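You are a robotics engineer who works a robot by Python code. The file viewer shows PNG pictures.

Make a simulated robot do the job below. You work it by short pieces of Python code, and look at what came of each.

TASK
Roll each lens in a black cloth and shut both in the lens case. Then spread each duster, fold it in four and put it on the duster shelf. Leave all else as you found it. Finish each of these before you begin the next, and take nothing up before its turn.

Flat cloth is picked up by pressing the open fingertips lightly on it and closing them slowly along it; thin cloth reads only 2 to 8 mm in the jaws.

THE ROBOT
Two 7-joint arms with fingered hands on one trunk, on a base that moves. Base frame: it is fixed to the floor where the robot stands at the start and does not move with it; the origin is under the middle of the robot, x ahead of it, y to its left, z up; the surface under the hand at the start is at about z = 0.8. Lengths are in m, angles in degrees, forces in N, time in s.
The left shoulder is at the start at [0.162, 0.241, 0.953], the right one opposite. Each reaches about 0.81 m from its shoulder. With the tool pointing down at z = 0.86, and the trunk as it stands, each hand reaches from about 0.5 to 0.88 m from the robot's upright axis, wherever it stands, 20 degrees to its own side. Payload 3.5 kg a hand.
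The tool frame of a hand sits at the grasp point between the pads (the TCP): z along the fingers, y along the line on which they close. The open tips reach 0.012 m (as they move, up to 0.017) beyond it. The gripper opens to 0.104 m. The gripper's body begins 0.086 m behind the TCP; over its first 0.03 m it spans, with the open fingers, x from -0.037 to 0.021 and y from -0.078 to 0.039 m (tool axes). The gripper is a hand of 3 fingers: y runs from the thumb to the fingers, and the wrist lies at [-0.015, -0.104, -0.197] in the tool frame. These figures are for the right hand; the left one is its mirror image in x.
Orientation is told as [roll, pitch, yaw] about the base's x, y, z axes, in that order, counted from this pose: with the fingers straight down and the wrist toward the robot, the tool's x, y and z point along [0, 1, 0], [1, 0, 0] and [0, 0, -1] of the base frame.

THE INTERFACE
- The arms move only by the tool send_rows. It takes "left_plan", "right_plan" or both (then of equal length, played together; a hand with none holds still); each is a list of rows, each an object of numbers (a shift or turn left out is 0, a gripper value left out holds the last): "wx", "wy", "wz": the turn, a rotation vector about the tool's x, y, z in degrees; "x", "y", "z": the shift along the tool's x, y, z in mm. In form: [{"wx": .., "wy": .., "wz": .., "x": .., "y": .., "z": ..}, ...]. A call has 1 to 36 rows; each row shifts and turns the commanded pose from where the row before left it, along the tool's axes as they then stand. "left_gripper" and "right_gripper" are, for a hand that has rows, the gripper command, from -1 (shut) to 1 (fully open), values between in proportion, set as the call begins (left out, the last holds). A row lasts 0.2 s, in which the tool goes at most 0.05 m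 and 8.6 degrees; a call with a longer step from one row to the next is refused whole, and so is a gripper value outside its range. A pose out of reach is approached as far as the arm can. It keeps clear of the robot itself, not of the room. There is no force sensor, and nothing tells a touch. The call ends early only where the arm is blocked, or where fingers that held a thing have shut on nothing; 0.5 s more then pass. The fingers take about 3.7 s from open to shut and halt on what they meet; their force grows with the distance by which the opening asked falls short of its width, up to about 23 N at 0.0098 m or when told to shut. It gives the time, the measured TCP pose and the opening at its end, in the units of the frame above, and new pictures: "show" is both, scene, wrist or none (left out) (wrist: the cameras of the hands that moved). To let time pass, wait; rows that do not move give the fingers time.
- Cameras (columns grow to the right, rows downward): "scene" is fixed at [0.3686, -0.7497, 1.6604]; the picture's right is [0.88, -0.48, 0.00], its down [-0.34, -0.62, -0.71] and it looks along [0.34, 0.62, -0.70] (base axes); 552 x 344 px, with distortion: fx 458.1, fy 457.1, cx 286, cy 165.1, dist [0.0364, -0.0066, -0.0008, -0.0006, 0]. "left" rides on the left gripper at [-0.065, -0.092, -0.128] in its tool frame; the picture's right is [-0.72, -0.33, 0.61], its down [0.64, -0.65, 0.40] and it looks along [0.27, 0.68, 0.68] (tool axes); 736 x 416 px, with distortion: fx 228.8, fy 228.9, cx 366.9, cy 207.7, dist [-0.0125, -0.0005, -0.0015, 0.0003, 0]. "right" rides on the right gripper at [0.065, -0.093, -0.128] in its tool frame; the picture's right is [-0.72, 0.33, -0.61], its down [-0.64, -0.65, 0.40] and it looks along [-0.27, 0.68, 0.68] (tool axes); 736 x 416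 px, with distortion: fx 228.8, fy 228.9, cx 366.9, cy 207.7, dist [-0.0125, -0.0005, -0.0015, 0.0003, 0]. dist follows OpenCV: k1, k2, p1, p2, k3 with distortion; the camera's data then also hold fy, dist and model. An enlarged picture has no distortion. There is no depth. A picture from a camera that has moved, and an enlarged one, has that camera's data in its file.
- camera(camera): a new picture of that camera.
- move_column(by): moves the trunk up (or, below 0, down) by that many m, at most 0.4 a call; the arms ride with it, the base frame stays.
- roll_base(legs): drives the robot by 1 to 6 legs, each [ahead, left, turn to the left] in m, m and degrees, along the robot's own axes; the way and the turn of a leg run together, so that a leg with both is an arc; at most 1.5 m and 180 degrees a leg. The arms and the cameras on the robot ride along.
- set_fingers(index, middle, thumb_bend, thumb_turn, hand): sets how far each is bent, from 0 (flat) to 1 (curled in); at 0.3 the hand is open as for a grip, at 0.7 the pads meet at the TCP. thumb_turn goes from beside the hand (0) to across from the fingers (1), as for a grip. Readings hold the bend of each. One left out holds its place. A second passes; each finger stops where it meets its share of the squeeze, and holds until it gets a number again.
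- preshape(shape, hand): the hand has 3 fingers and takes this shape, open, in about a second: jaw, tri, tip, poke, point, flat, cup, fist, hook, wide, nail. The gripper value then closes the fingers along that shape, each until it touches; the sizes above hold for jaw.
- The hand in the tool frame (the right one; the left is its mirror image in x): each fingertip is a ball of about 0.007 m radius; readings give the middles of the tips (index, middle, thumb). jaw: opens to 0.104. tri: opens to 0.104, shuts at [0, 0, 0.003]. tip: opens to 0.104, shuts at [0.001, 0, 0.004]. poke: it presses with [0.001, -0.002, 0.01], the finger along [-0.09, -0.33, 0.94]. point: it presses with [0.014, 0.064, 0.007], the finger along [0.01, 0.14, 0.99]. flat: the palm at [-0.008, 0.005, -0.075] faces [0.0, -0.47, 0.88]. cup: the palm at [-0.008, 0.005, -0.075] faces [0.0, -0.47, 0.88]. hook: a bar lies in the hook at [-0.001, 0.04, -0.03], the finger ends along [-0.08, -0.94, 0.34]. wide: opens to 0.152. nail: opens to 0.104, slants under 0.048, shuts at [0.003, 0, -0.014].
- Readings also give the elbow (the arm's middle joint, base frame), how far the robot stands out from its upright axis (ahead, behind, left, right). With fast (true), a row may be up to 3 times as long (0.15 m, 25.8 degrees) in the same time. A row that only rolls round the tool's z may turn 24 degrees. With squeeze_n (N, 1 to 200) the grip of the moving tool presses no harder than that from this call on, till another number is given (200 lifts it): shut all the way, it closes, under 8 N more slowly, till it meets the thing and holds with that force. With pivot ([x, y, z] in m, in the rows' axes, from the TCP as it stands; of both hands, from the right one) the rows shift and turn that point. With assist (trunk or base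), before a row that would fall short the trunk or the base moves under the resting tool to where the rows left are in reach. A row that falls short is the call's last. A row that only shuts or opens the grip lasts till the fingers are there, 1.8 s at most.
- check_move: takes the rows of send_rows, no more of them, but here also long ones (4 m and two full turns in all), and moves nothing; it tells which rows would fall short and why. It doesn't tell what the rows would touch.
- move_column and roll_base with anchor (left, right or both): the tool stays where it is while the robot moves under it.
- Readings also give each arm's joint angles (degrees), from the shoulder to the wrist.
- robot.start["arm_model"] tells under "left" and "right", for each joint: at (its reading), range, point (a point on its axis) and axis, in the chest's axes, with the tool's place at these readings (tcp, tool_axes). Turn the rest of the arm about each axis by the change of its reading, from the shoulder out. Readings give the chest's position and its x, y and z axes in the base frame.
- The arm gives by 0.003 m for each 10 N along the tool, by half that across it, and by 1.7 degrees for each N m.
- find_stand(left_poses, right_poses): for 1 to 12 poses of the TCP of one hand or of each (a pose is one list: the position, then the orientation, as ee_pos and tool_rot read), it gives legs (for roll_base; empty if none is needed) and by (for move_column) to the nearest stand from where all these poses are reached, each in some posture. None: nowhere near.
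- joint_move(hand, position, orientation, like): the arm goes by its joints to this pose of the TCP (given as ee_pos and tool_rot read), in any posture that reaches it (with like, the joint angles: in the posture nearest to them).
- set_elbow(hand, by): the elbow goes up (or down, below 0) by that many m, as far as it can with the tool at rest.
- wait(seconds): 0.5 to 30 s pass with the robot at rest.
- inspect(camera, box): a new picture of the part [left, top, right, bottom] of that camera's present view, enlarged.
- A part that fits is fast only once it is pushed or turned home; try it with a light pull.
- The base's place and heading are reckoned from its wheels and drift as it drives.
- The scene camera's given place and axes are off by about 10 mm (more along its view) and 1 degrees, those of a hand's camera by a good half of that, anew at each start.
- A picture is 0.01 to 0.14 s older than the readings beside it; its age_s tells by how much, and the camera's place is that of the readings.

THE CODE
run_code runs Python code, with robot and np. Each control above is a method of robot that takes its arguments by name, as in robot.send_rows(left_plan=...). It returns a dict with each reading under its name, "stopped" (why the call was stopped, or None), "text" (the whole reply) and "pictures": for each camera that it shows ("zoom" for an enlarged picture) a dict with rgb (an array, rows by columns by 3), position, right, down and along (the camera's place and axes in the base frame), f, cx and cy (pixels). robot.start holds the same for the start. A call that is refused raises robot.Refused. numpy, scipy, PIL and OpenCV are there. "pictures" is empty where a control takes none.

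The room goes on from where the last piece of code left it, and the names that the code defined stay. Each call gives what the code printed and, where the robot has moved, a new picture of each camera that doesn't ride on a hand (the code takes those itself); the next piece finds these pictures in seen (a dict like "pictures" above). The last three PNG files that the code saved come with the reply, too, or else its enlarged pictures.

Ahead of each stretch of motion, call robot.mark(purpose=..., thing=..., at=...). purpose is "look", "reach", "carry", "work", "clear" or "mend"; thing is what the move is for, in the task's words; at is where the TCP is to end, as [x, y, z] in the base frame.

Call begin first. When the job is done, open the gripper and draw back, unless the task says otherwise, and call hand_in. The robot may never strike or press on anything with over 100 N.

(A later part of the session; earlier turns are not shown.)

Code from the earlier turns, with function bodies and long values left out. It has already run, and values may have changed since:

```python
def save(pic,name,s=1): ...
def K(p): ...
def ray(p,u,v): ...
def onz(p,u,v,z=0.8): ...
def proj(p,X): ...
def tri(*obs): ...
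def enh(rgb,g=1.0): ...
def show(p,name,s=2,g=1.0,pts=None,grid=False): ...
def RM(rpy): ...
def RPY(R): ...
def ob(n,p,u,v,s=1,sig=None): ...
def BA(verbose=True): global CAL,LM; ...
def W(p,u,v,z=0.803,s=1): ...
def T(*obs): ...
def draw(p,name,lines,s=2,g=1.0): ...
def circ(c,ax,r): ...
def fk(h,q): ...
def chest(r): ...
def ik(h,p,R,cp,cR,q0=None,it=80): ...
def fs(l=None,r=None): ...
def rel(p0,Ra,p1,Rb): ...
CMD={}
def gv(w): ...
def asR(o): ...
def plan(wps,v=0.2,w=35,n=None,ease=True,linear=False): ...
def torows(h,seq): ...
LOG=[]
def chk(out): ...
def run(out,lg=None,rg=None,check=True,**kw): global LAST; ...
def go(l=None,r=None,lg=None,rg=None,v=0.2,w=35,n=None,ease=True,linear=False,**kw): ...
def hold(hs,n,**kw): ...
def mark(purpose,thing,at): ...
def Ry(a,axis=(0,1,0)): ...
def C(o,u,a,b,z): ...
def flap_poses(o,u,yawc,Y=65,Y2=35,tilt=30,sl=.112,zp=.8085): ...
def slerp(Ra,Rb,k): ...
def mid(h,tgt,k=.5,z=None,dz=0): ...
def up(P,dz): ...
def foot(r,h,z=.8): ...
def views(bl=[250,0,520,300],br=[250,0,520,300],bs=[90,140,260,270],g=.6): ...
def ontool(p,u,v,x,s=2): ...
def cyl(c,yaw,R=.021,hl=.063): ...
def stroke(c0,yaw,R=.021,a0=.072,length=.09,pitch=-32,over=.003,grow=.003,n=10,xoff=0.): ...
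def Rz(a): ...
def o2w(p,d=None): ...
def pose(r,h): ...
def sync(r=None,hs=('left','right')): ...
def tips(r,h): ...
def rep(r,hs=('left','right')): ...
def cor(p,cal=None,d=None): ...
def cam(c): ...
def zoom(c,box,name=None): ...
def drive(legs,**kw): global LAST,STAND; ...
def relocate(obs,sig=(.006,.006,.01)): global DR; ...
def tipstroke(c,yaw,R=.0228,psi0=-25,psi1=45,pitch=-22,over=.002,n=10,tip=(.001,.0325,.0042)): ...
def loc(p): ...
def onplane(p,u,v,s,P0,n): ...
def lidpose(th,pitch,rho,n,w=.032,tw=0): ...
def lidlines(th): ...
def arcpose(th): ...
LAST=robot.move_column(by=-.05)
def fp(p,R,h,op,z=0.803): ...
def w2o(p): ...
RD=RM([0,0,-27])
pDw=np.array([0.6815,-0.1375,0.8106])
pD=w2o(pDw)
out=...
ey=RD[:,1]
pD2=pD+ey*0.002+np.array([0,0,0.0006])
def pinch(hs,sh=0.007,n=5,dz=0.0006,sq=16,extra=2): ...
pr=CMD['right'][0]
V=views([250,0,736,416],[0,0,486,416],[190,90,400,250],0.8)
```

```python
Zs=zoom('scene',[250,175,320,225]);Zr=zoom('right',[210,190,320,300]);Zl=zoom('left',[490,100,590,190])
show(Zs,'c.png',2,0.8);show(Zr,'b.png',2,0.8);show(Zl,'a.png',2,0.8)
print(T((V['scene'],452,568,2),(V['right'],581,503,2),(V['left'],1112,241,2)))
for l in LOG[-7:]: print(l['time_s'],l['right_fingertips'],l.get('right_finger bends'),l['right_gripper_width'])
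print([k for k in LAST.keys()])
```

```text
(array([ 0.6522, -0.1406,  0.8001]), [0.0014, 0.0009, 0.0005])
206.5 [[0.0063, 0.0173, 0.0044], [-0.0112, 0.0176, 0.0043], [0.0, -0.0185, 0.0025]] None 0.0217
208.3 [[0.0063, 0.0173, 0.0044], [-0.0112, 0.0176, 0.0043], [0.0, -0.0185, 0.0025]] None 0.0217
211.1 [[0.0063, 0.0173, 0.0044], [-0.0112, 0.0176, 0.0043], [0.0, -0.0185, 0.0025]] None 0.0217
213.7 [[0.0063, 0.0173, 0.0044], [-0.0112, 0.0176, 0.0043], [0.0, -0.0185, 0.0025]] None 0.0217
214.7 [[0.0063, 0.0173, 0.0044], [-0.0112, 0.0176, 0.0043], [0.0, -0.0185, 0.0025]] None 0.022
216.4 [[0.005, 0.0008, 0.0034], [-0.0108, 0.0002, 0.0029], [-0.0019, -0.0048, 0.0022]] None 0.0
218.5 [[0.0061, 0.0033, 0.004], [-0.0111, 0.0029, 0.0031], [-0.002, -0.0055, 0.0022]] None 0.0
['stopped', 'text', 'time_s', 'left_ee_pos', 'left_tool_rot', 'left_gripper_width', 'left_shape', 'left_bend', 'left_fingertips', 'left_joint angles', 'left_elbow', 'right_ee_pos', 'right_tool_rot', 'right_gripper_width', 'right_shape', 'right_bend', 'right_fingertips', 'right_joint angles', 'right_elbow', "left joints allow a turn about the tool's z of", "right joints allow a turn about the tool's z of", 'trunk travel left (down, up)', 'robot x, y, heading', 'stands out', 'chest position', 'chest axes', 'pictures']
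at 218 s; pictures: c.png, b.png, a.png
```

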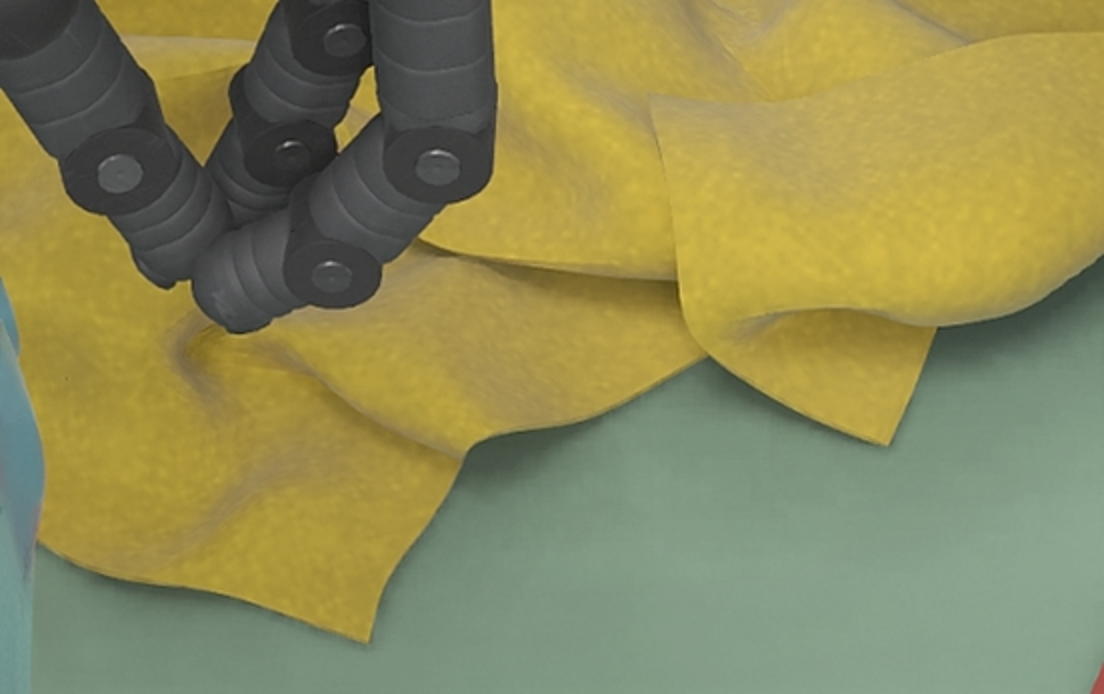

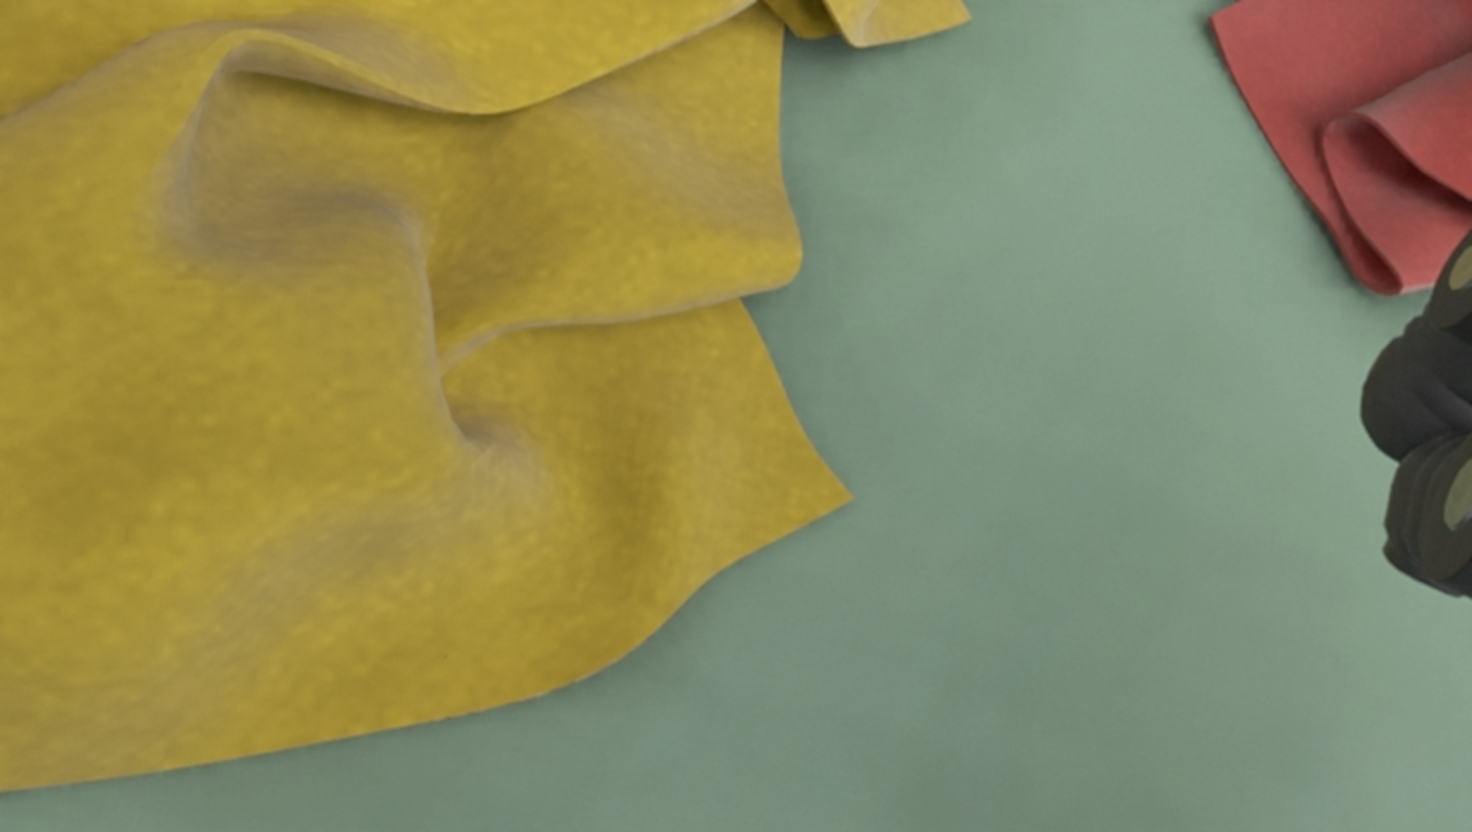

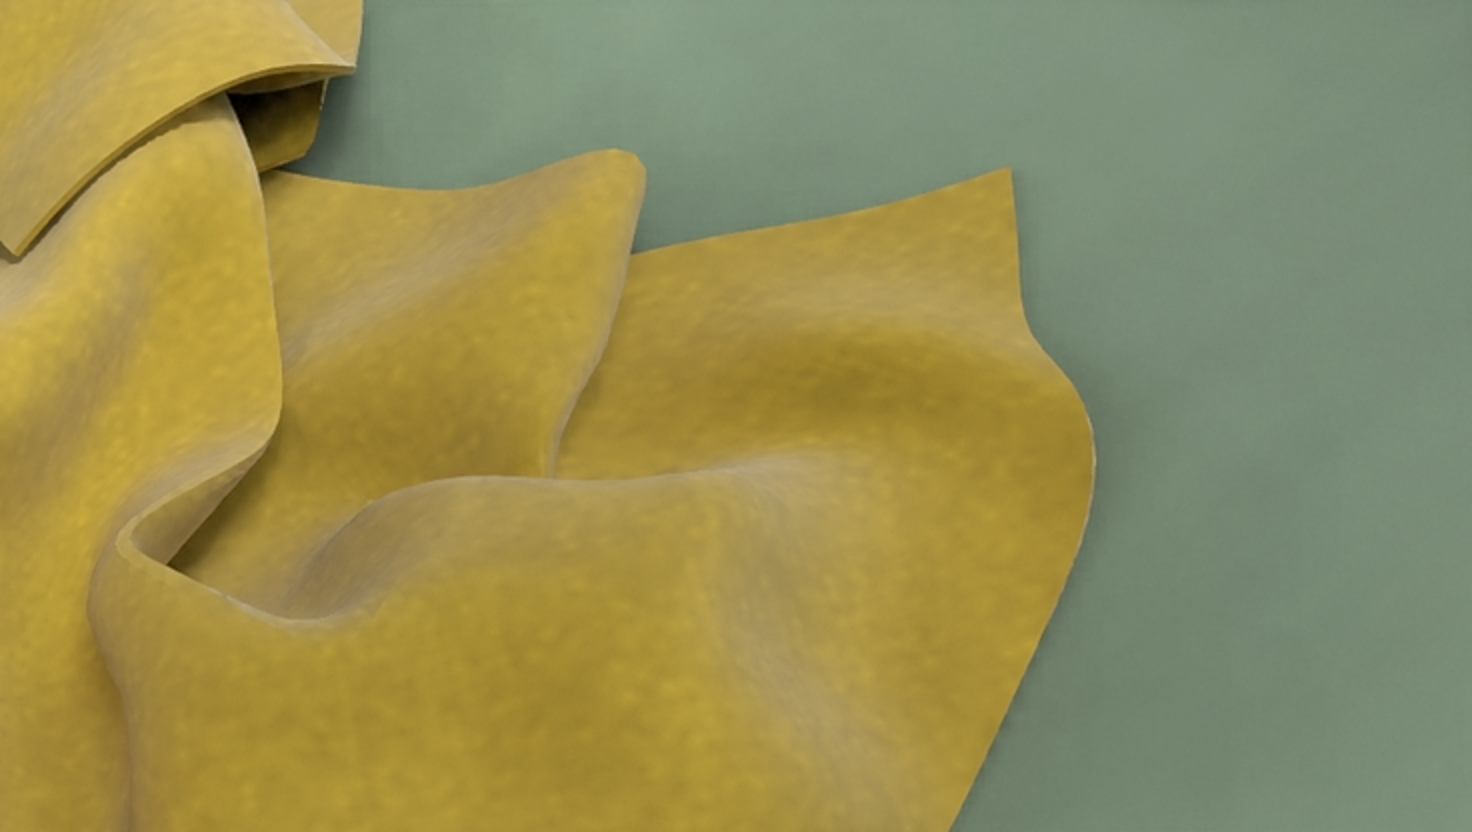

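```python
D=T((Zs,370,643,2),(Zr,853,497,2),(Zl,1010,168,2));print(D)
for uv in [(740,298),(790,400),(700,590),(560,688),(440,720),(0,790),(440,370)]: print(uv,W(Zr,*uv,0.802,2))
print(T((Zr,800,275,2),(Zl,635,155,2)))
RD=RM([0,0,35]);op=0.030
ex,ey=RD[:,0],RD[:,1]
pDw=np.array([0.6522,-0.1406,0.8098])+ey*0.033+ex*0.017
L=fp(pDw,RD,'right',op)
draw(Zs,'c.png',L,2,0.8);draw(Zr,'b.png',L,2,0.8);draw(Zl,'a.png',L,2,0.8)
print(pDw)
cp,cR=chest(LAST)
for yw in [0,15,25,35,45]:
    print(yw,ik('right',w2o(pDw),RM([0,0,yw]),cp,cR,LAST['right_joint angles'])[:3])
```

```text
(array([ 0.6522, -0.1413,  0.7998]), [0.0012, 0.001, 0.0004])
(740, 298) [ 0.6802 -0.1166  0.802 ]
(790, 400) [ 0.6647 -0.1279  0.802 ]
(700, 590) [ 0.6319 -0.1206  0.802 ]
(560, 688) [ 0.6152 -0.1048  0.802 ]
(440, 720) [ 0.6092 -0.091   0.802 ]
(0, 790) [ 0.5961 -0.047   0.802 ]
(440, 370) [ 0.658  -0.0779  0.802 ]
(array([ 0.6831, -0.1225,  0.8125]), [0.001, 0.001])
[ 0.6695 -0.1077  0.8098]
0 (array([ 100.7074,    4.405 , -107.2759,   75.4004, -126.189 ,   64.6098,
        -94.7734]), np.float64(2.228225220774148e-16), np.float64(27.405001375969505))
15 (array([  99.7874,    8.9175, -105.6155,   77.6069, -125.1801,   55.5407,
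       -110.339 ]), np.float64(4.652234604775744e-16), np.float64(31.917496173634742))
25 (array([  99.6934,   11.0127, -105.4055,   77.3487, -120.9721,   48.9681,
       -122.8418]), np.float64(2.100328689907628e-16), np.float64(34.012677520821384))
35 (array([ 100.7526,   12.0404, -107.1296,   75.7062, -112.4912,   41.8784,
       -137.503 ]), np.float64(2.5943114018247146e-16), np.float64(34.49702431174785))
45 (array([ 101.0177,   12.4323, -107.8243,   72.6706, -100.3665,   37.0414,
       -156.6609]), np.float64(2.412664068846237e-16), np.float64(15.339085885035416))
at 218 s; pictures: c.png, b.png, a.png
```

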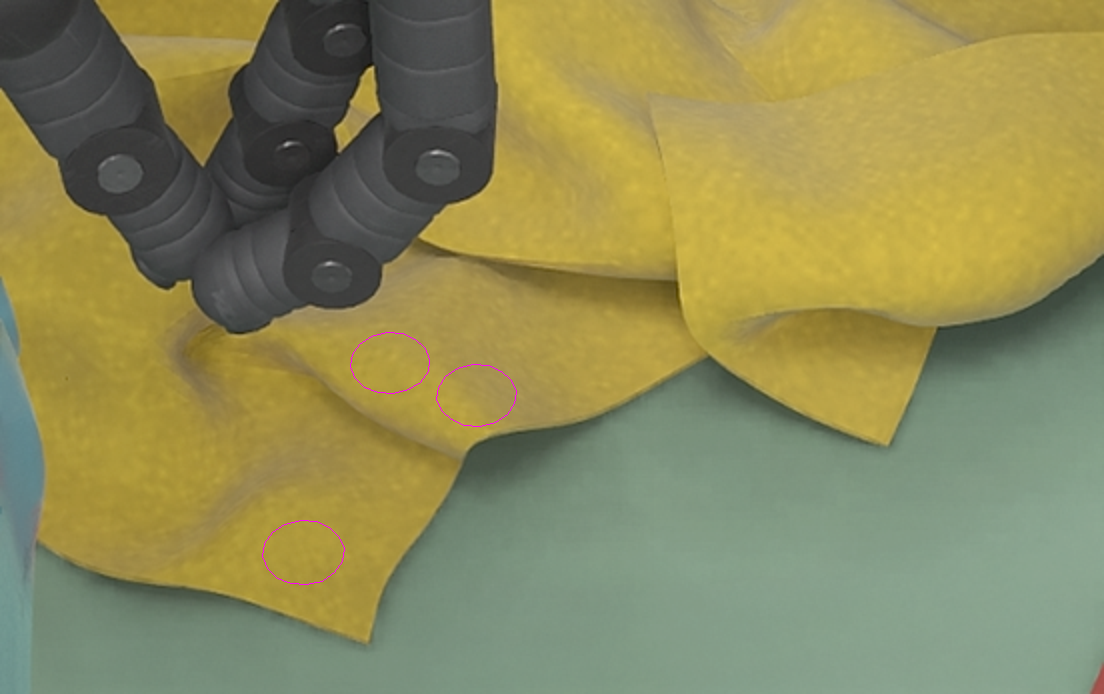

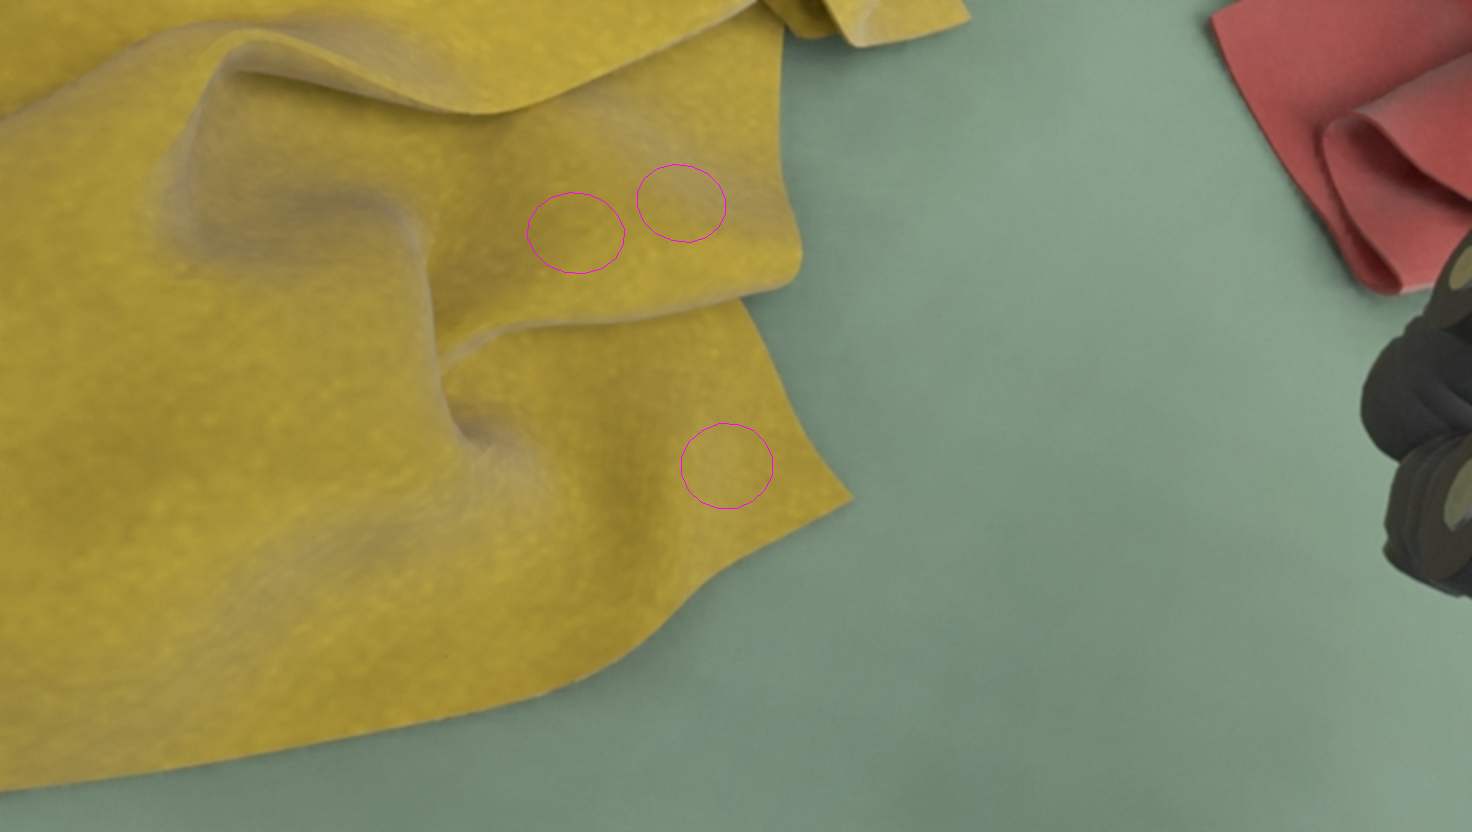

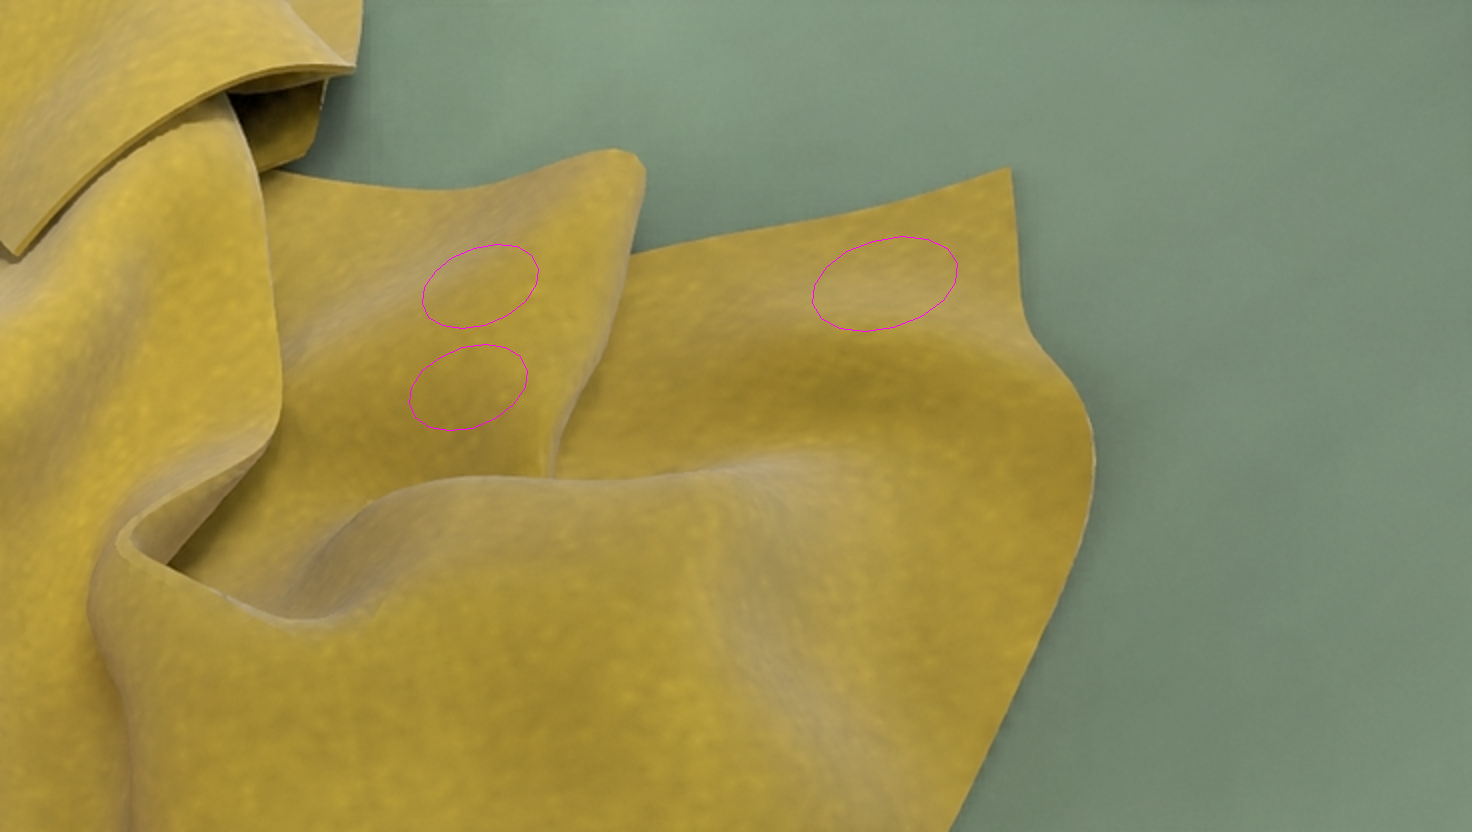

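```python
RD=RM([0,0,37]);op=0.030
ex,ey=RD[:,0],RD[:,1]
Dw=np.array([0.6522,-0.1413,0.8098])
pDw=Dw+ey*0.027+ex*0.018
pD=w2o(pDw)
mark('mend','yellow duster',pD)
out=plan({'right':[(pD-ey*0.032+[0,-0.004,0.05],RM([0,0,20])),(pD-ey*0.023+[0,0,0.010],RD),(pD-ey*0.003+[0,0,0.0065],RD),(pD,RD)],
 'left':[([0.62,0.085,0.94],[0,0,-10]),([0.62,0.082,0.933],[0,0,-10]),([0.62,0.081,0.931],[0,0,-10]),([0.62,0.08,0.93],[0,0,-10])]},v=0.10)
# slow the last part
o1=plan({'right':[(pD-ey*0.032+[0,-0.004,0.05],RM([0,0,20])),(pD-ey*0.023+[0,0,0.010],RD)]},v=0.14,w=38)
seq=o1['right']+[(pD-ey*a+[0,0,b],RD) for a,b in [(0.017,0.0075),(0.009,0.007),(0.002,0.006),(0,0.002),(0,0)]]
run({'right':seq},rg=gv(op))
V=views([470,80,610,210],[250,100,480,330],[240,165,330,230],0.8)
```

```text
right [ 0.6616 -0.1125  0.8118] [ 0.  -0.2 36.8] err [0.4 0.5 2. ] [ 0.1 -0.2 -0.2] w 0.0304 tips [[0.0053, 0.0205, 0.0032], [-0.0109, 0.0213, 0.0041], [0.0002, -0.024, 0.0035]] q [94.6, 15.2, -97.1, 78.7, -118.2, 48.0, -141.7]
t 222.0 stopped None chest [0.1262, -0.1287, 1.111] base [0.048, -0.1321, -0.6]
at 222 s; pictures: scene, a.png, b.png, c.png
```

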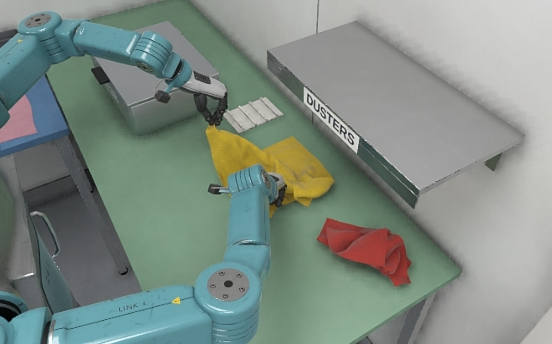

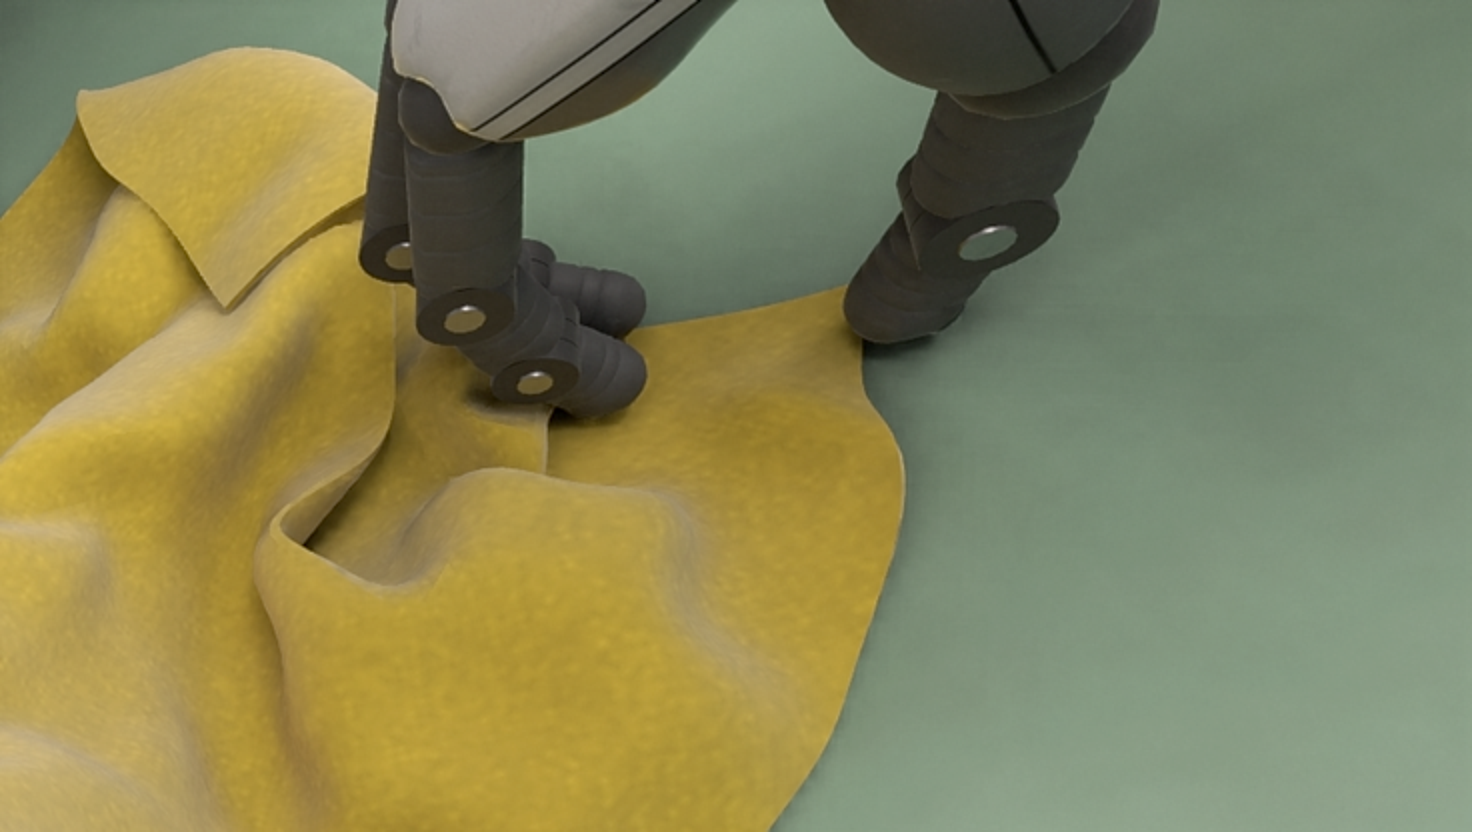

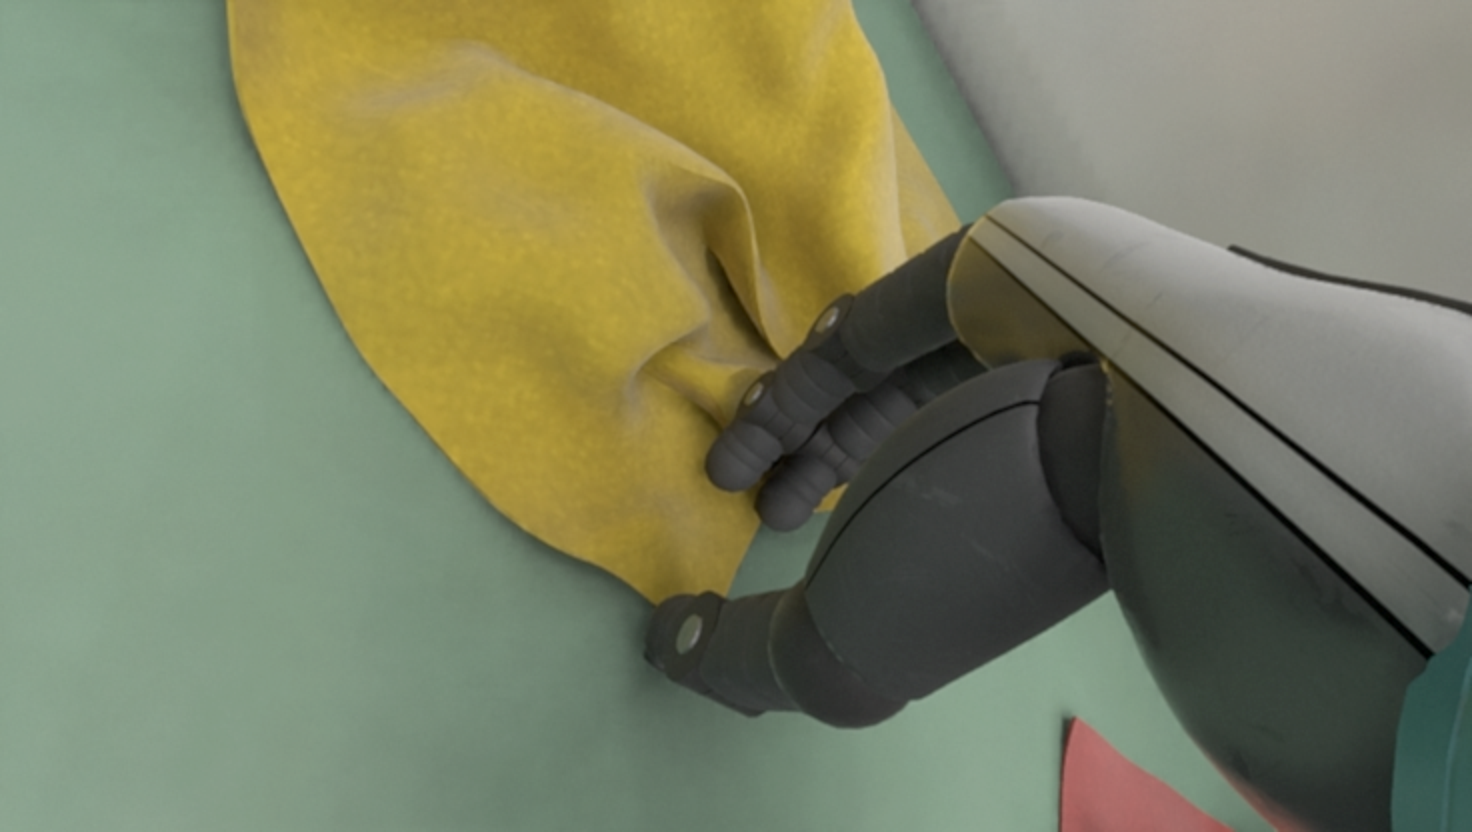

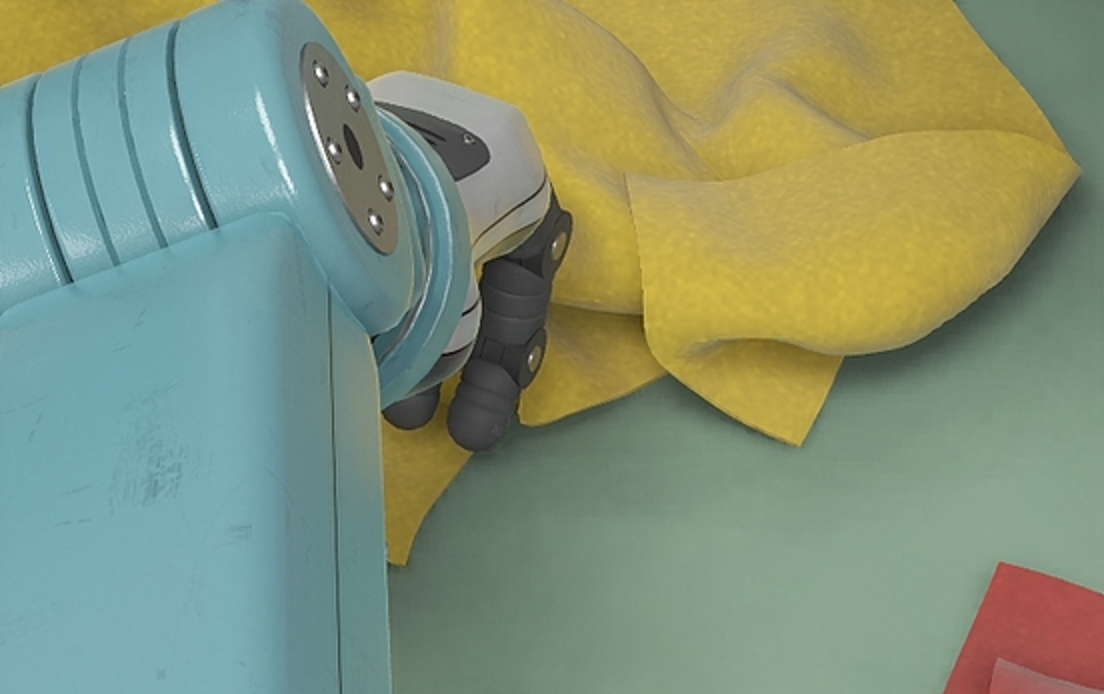

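```python
pinch(['right'],0.008,n=6,dz=0.0)
V=views([510,115,580,175],[320,190,420,290],None,0.8)
```

```text
right [ 0.6674 -0.1071  0.8126] [-0.1 -0.1 36.9] err [-0.1  1.2  2.8] [-0.  -0.1 -0.1] w 0.0 tips [[0.0061, 0.0052, 0.0056], [-0.0109, 0.0044, 0.0038], [0.0004, -0.0089, 0.0046]] q [94.6, 13.6, -96.9, 76.0, -116.9, 47.8, -143.4]
t 223.9 stopped None chest [0.1261, -0.1286, 1.1109] base [0.048, -0.1321, -0.6]
at 224 s; pictures: scene, a.png, b.png
```

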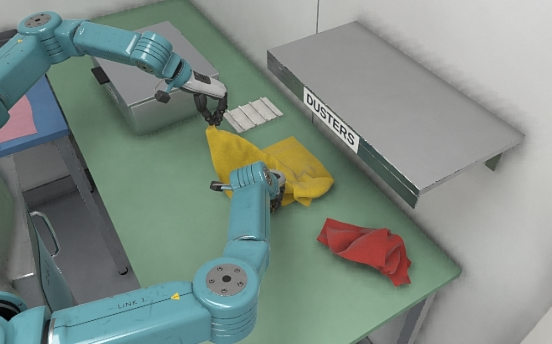

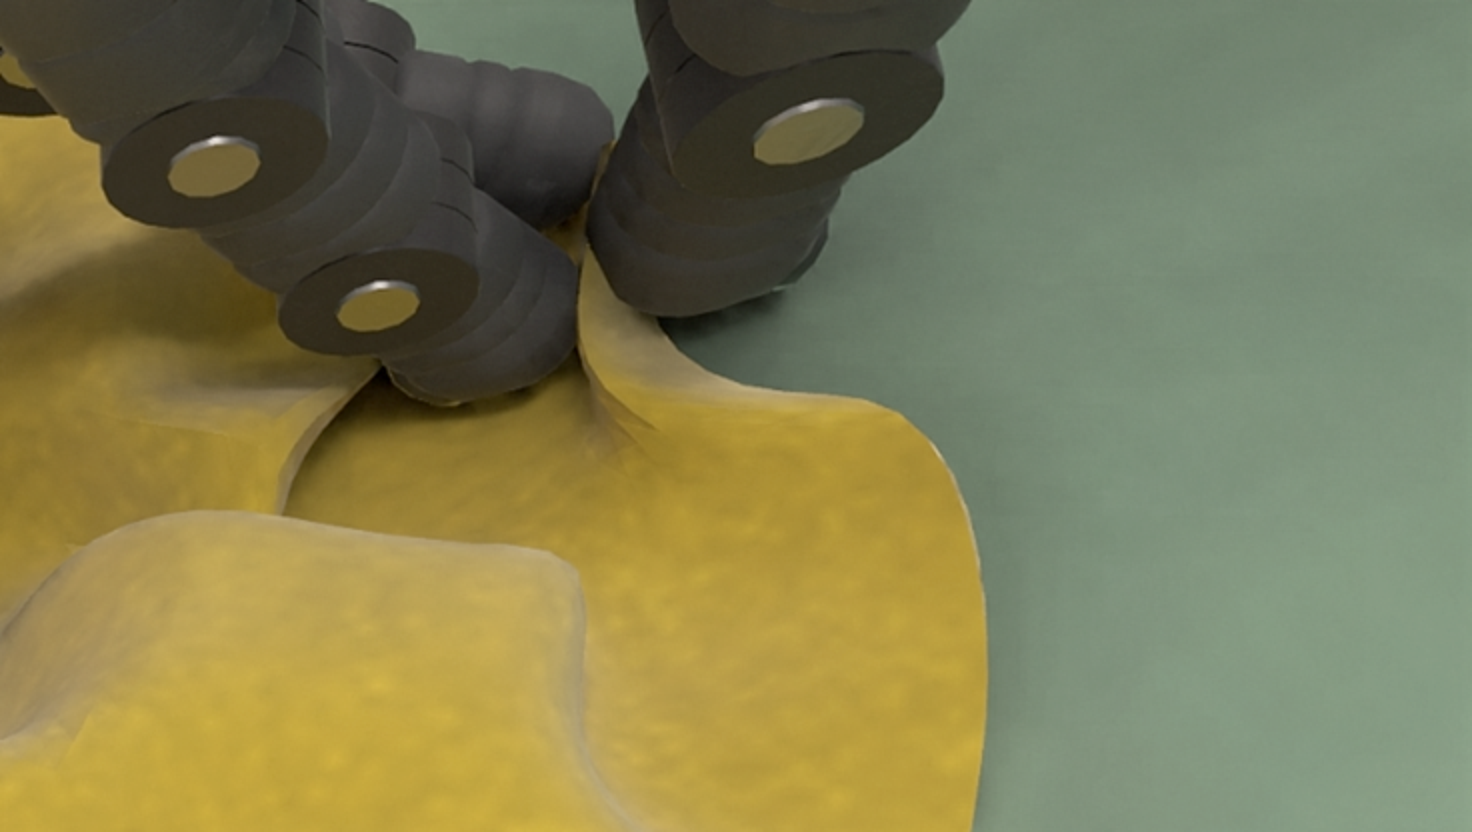

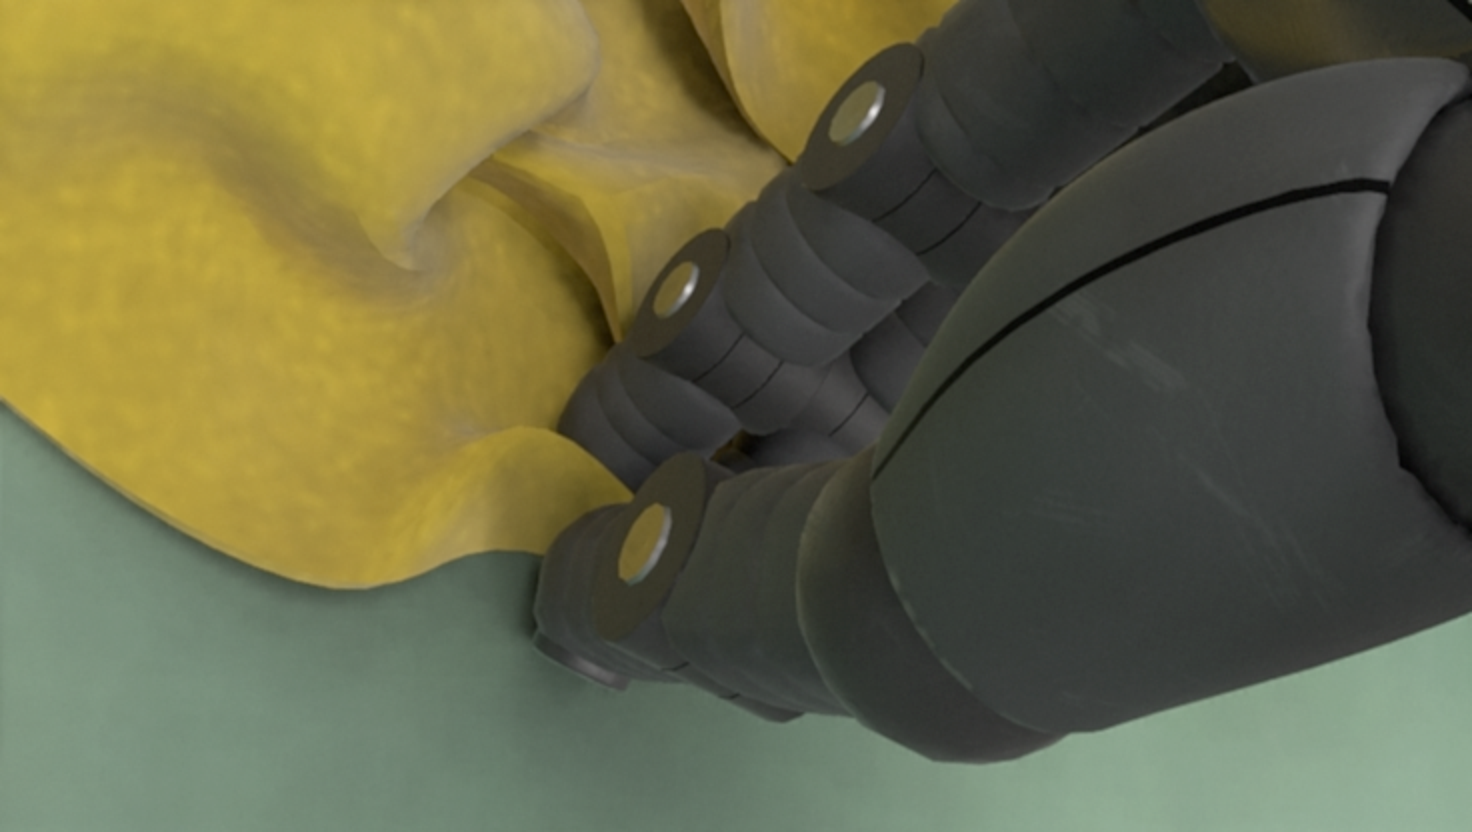

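```python
pr=CMD['right'][0]
mark('work','yellow duster',[0.63,-0.155,0.98])
go(r=[(pr+[-0.003,-0.003,0.022],RD),([0.63,-0.155,0.98],[0,0,18])],l=[([0.62,0.09,0.952],[0,0,-10]),([0.63,0.09,0.98],[0,0,-15])],v=0.13)
V=views([250,0,736,416],[0,0,486,416],[190,70,400,250],0.8)
```

```text
left [0.631  0.0909 0.98  ] [ -0.1   0.2 -14.9] err [1.  0.9 0. ] [-0.   0.2  0.1] w 0.0 tips [[-0.004, 0.0047, 0.0049], [0.0109, -0.0039, 0.002], [0.0007, -0.0051, 0.0029]] q [108.2, 53.4, -83.9, 106.3, 73.1, -70.4, 40.7]
right [ 0.6304 -0.1547  0.9787] [-0.2  0.1 18. ] err [ 0.4  0.3 -1.3] [-0.2  0.   0. ] w 0.0 tips [[0.0063, 0.0046, 0.0049], [-0.01, 0.003, 0.0041], [0.0006, -0.0088, 0.0042]] q [112.7, 22.8, -90.0, 96.8, -111.8, 73.1, -119.6]
t 226.2 stopped None chest [0.1268, -0.1286, 1.1108] base [0.048, -0.1321, -0.6]
at 227 s; pictures: scene, a.png, b.png, c.png
```

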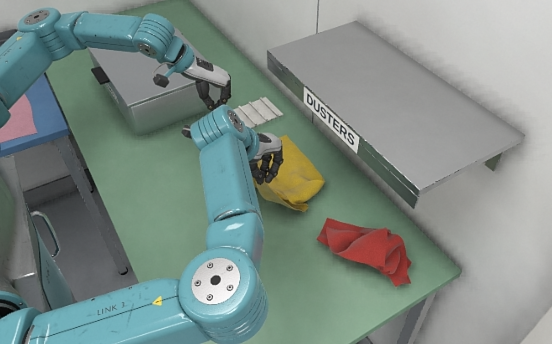

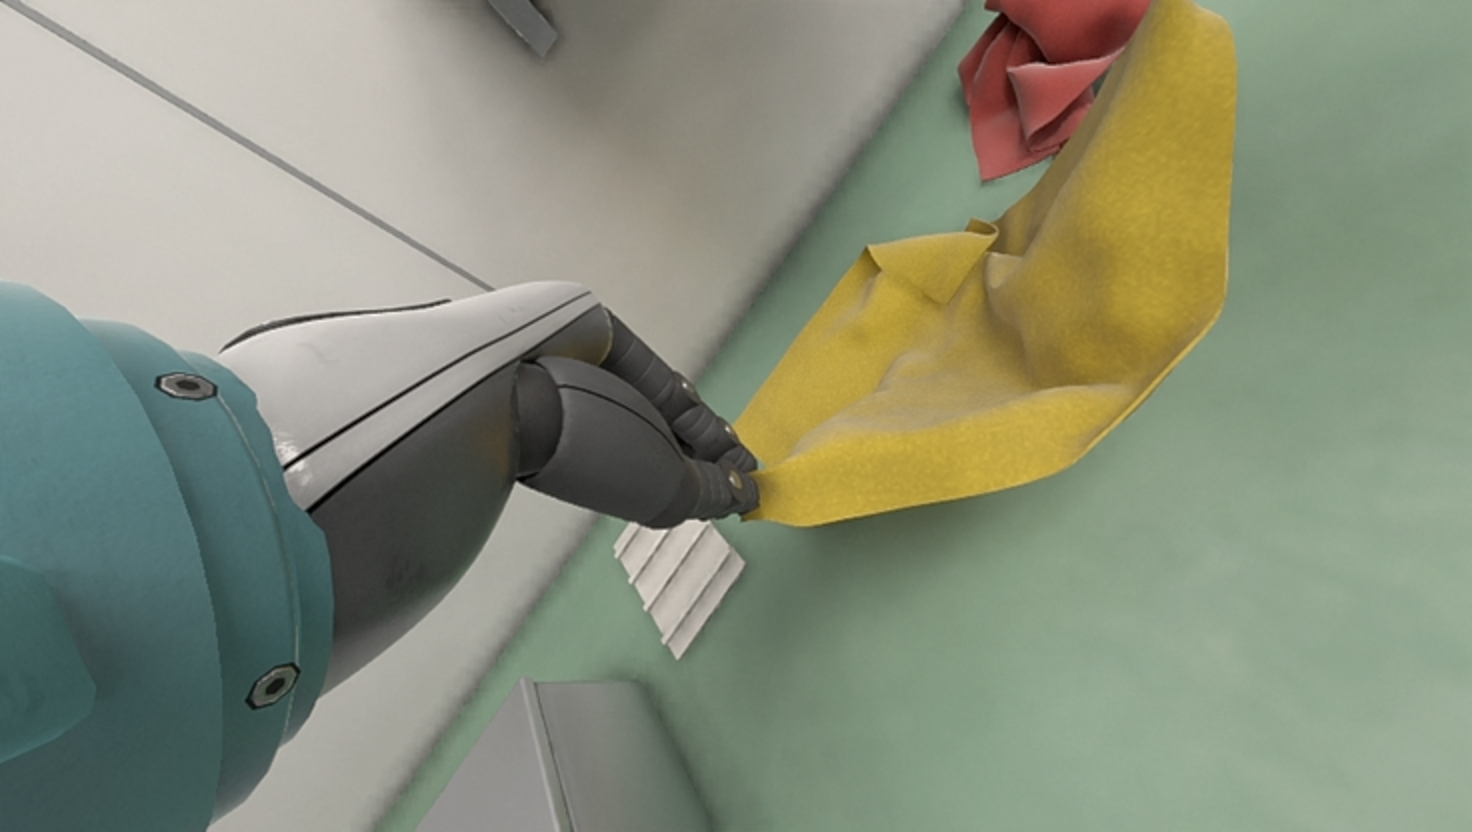

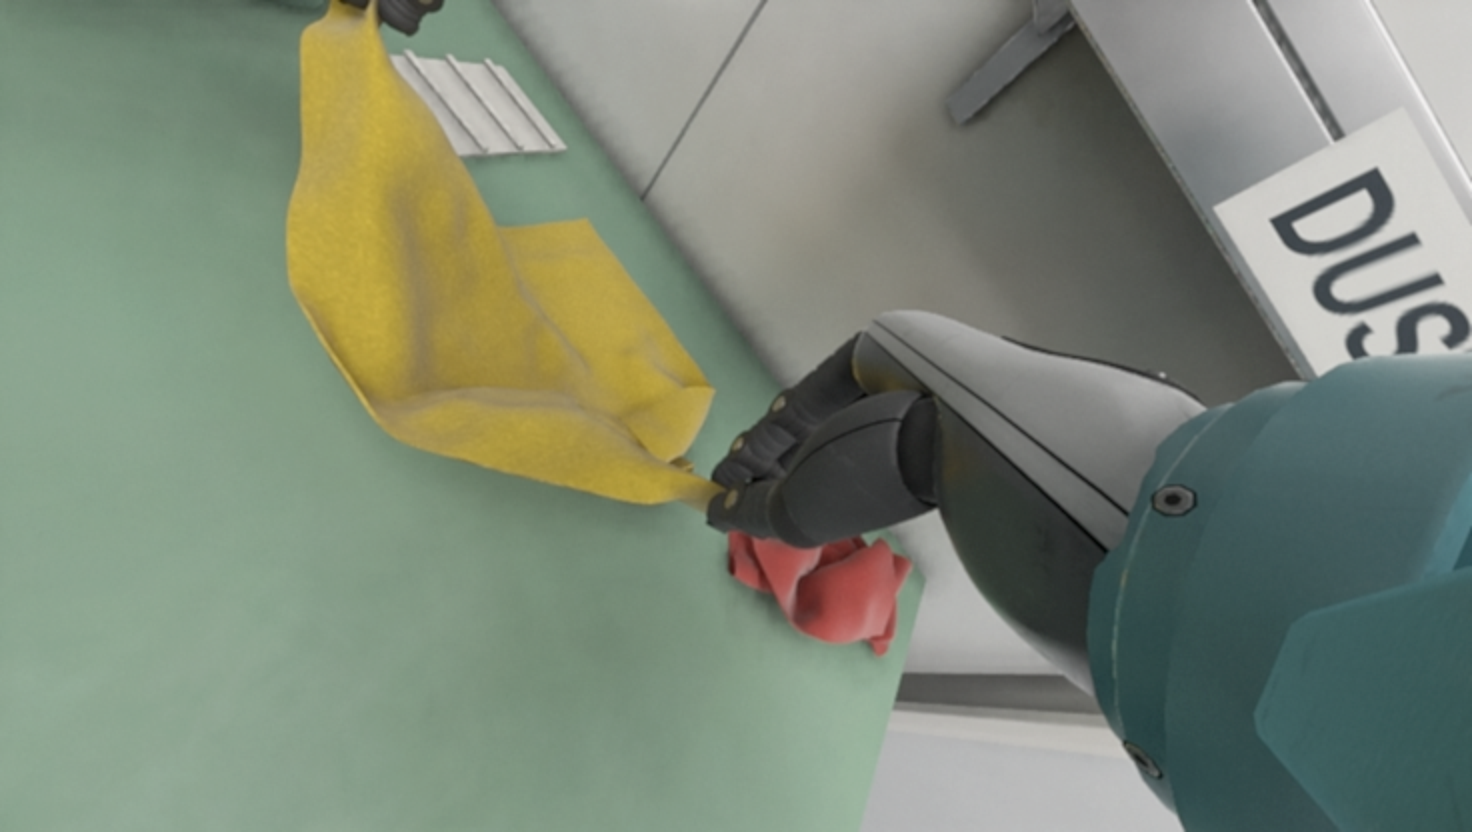

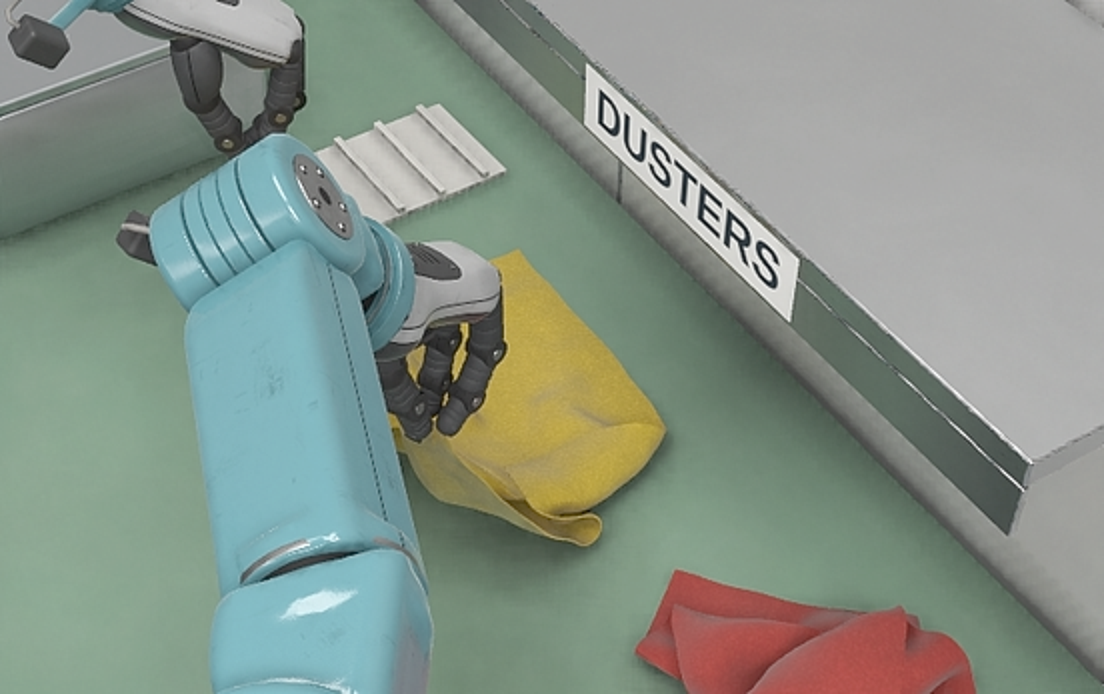

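```python
Lf=V['left'];Rr=V['right']
pts=[o2w(pose(LAST,'left')[0])+[0,0,-0.005]]
for a,b in [((815,526),(303,30)),((1070,467),(292,285)),((1222,308),(385,430)),((1236,45),(650,504))]:
    t=T((Lf,*a,2),(Rr,*b,2));print(t);pts.append(t[0])
pts.append(o2w(pose(LAST,'right')[0])+[0,0,-0.005])
pts=np.array(pts);print(np.linalg.norm(np.diff(pts,axis=0),axis=1),np.linalg.norm(np.diff(pts,axis=0),axis=1).sum())
print('B',T((V['scene'],518,250,2),(Rr,586,219,2)),'fold',T((V['scene'],665,430,2),(Rr,714,390,2),(Lf,866,248,2)))
cp,cR=chest(LAST)
print(LAST['trunk travel left (down, up)'])
for h,y in [('left',0.12),('right',-0.17)]:
  for x,z,pt in [(0.66,1.13,0),(0.68,1.13,-30),(0.68,1.16,-30),(0.68,1.16,-45),(0.55,0.95,0),(0.42,0.82,0),(0.40,0.82,0),(0.38,0.82,0),(0.38,0.82,15),(0.40,0.82,15)]:
    q,e,m,_=ik(h,[x,y,z],RM([0,pt,-15 if h=='left' else 15]),cp,cR,LAST[h+'_joint angles']);print(h,x,z,pt,round(e,4),round(m,1),q.round(0))
```

```text
(array([0.6033, 0.0846, 0.9612]), [0.0017, 0.0017])
(array([0.5622, 0.0106, 0.9193]), [0.0002, 0.0002])
(array([ 0.5572, -0.0569,  0.926 ]), [0.0007, 0.0007])
(array([ 0.604 , -0.1367,  0.9527]), [0.0047, 0.0047])
[0.0319 0.0945 0.068  0.0963 0.0389] 0.32951596566987634
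B (array([0.8314, 0.1135, 0.7953]), [0.0004, 0.0004]) fold (array([ 0.8187, -0.1054,  0.8152]), [0.0011, 0.0015, 0.001])
[-0.205, 0.549]
left 0.66 1.13 0 0.0 32.4 [125.  46. -81.  83.  88. -83.  24.]
left 0.68 1.13 -30 0.0 36.0 [110.  61. -72. 108.  63. -57.  40.]
left 0.68 1.16 -30 0.0 39.2 [113.  59. -70. 105.  66. -60.  37.]
left 0.68 1.16 -45 0.0 28.8 [106.  66. -71. 115.  46. -46.  52.]
left 0.55 0.95 0 0.0 17.3 [102.  69. -81. 127.  69. -70.  47.]
left 0.42 0.82 0 0.0588 0.0 [ 73.  84. -88. 144.  31. -61.  66.]
left 0.4 0.82 0 0.0944 0.0 [ 71.  88. -88. 144.  28. -61.  68.]
left 0.38 0.82 0 0.1334 0.0 [ 69.  94. -90. 144.  24. -59.  69.]
left 0.38 0.82 15 0.0507 0.0 [ 80.  80. -88. 144.  52. -72.  61.]
left 0.4 0.82 15 0.02 0.0 [ 82.  77. -88. 144.  54. -72.  60.]
right 0.66 1.13 0 0.0 36.1 [ 129.   17.  -88.   74.  -93.   79. -136.]
right 0.68 1.13 -30 0.0 34.9 [ 127.   29.  -94.  103. -129.   63. -107.]
right 0.68 1.16 -30 0.0 39.4 [ 129.   28.  -91.  100. -125.   64. -111.]
right 0.68 1.16 -45 0.0 14.8 [ 126.   32.  -95.  111. -149.   63.  -94.]
right 0.55 0.95 0 0.0 26.0 [ 117.   28.  -98.  118. -116.   75. -100.]
right 0.42 0.82 0 0.0 4.1 [ 106.   20. -116.  140. -143.   85.  -66.]
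right 0.4 0.82 0 0.0 1.2 [ 108.   16. -118.  143. -142.   87.  -60.]
right 0.38 0.82 0 0.0116 0.0 [ 110.   12. -121.  144. -142.   89.  -53.]
right 0.38 0.82 15 0.0 6.7 [ 105.   20. -109.  137. -123.   82.  -73.]
right 0.4 0.82 15 0.0 10.0 [ 104.   22. -108.  134. -123.   81.  -78.]
at 227 s; pictures: none, as the robot has not moved
```

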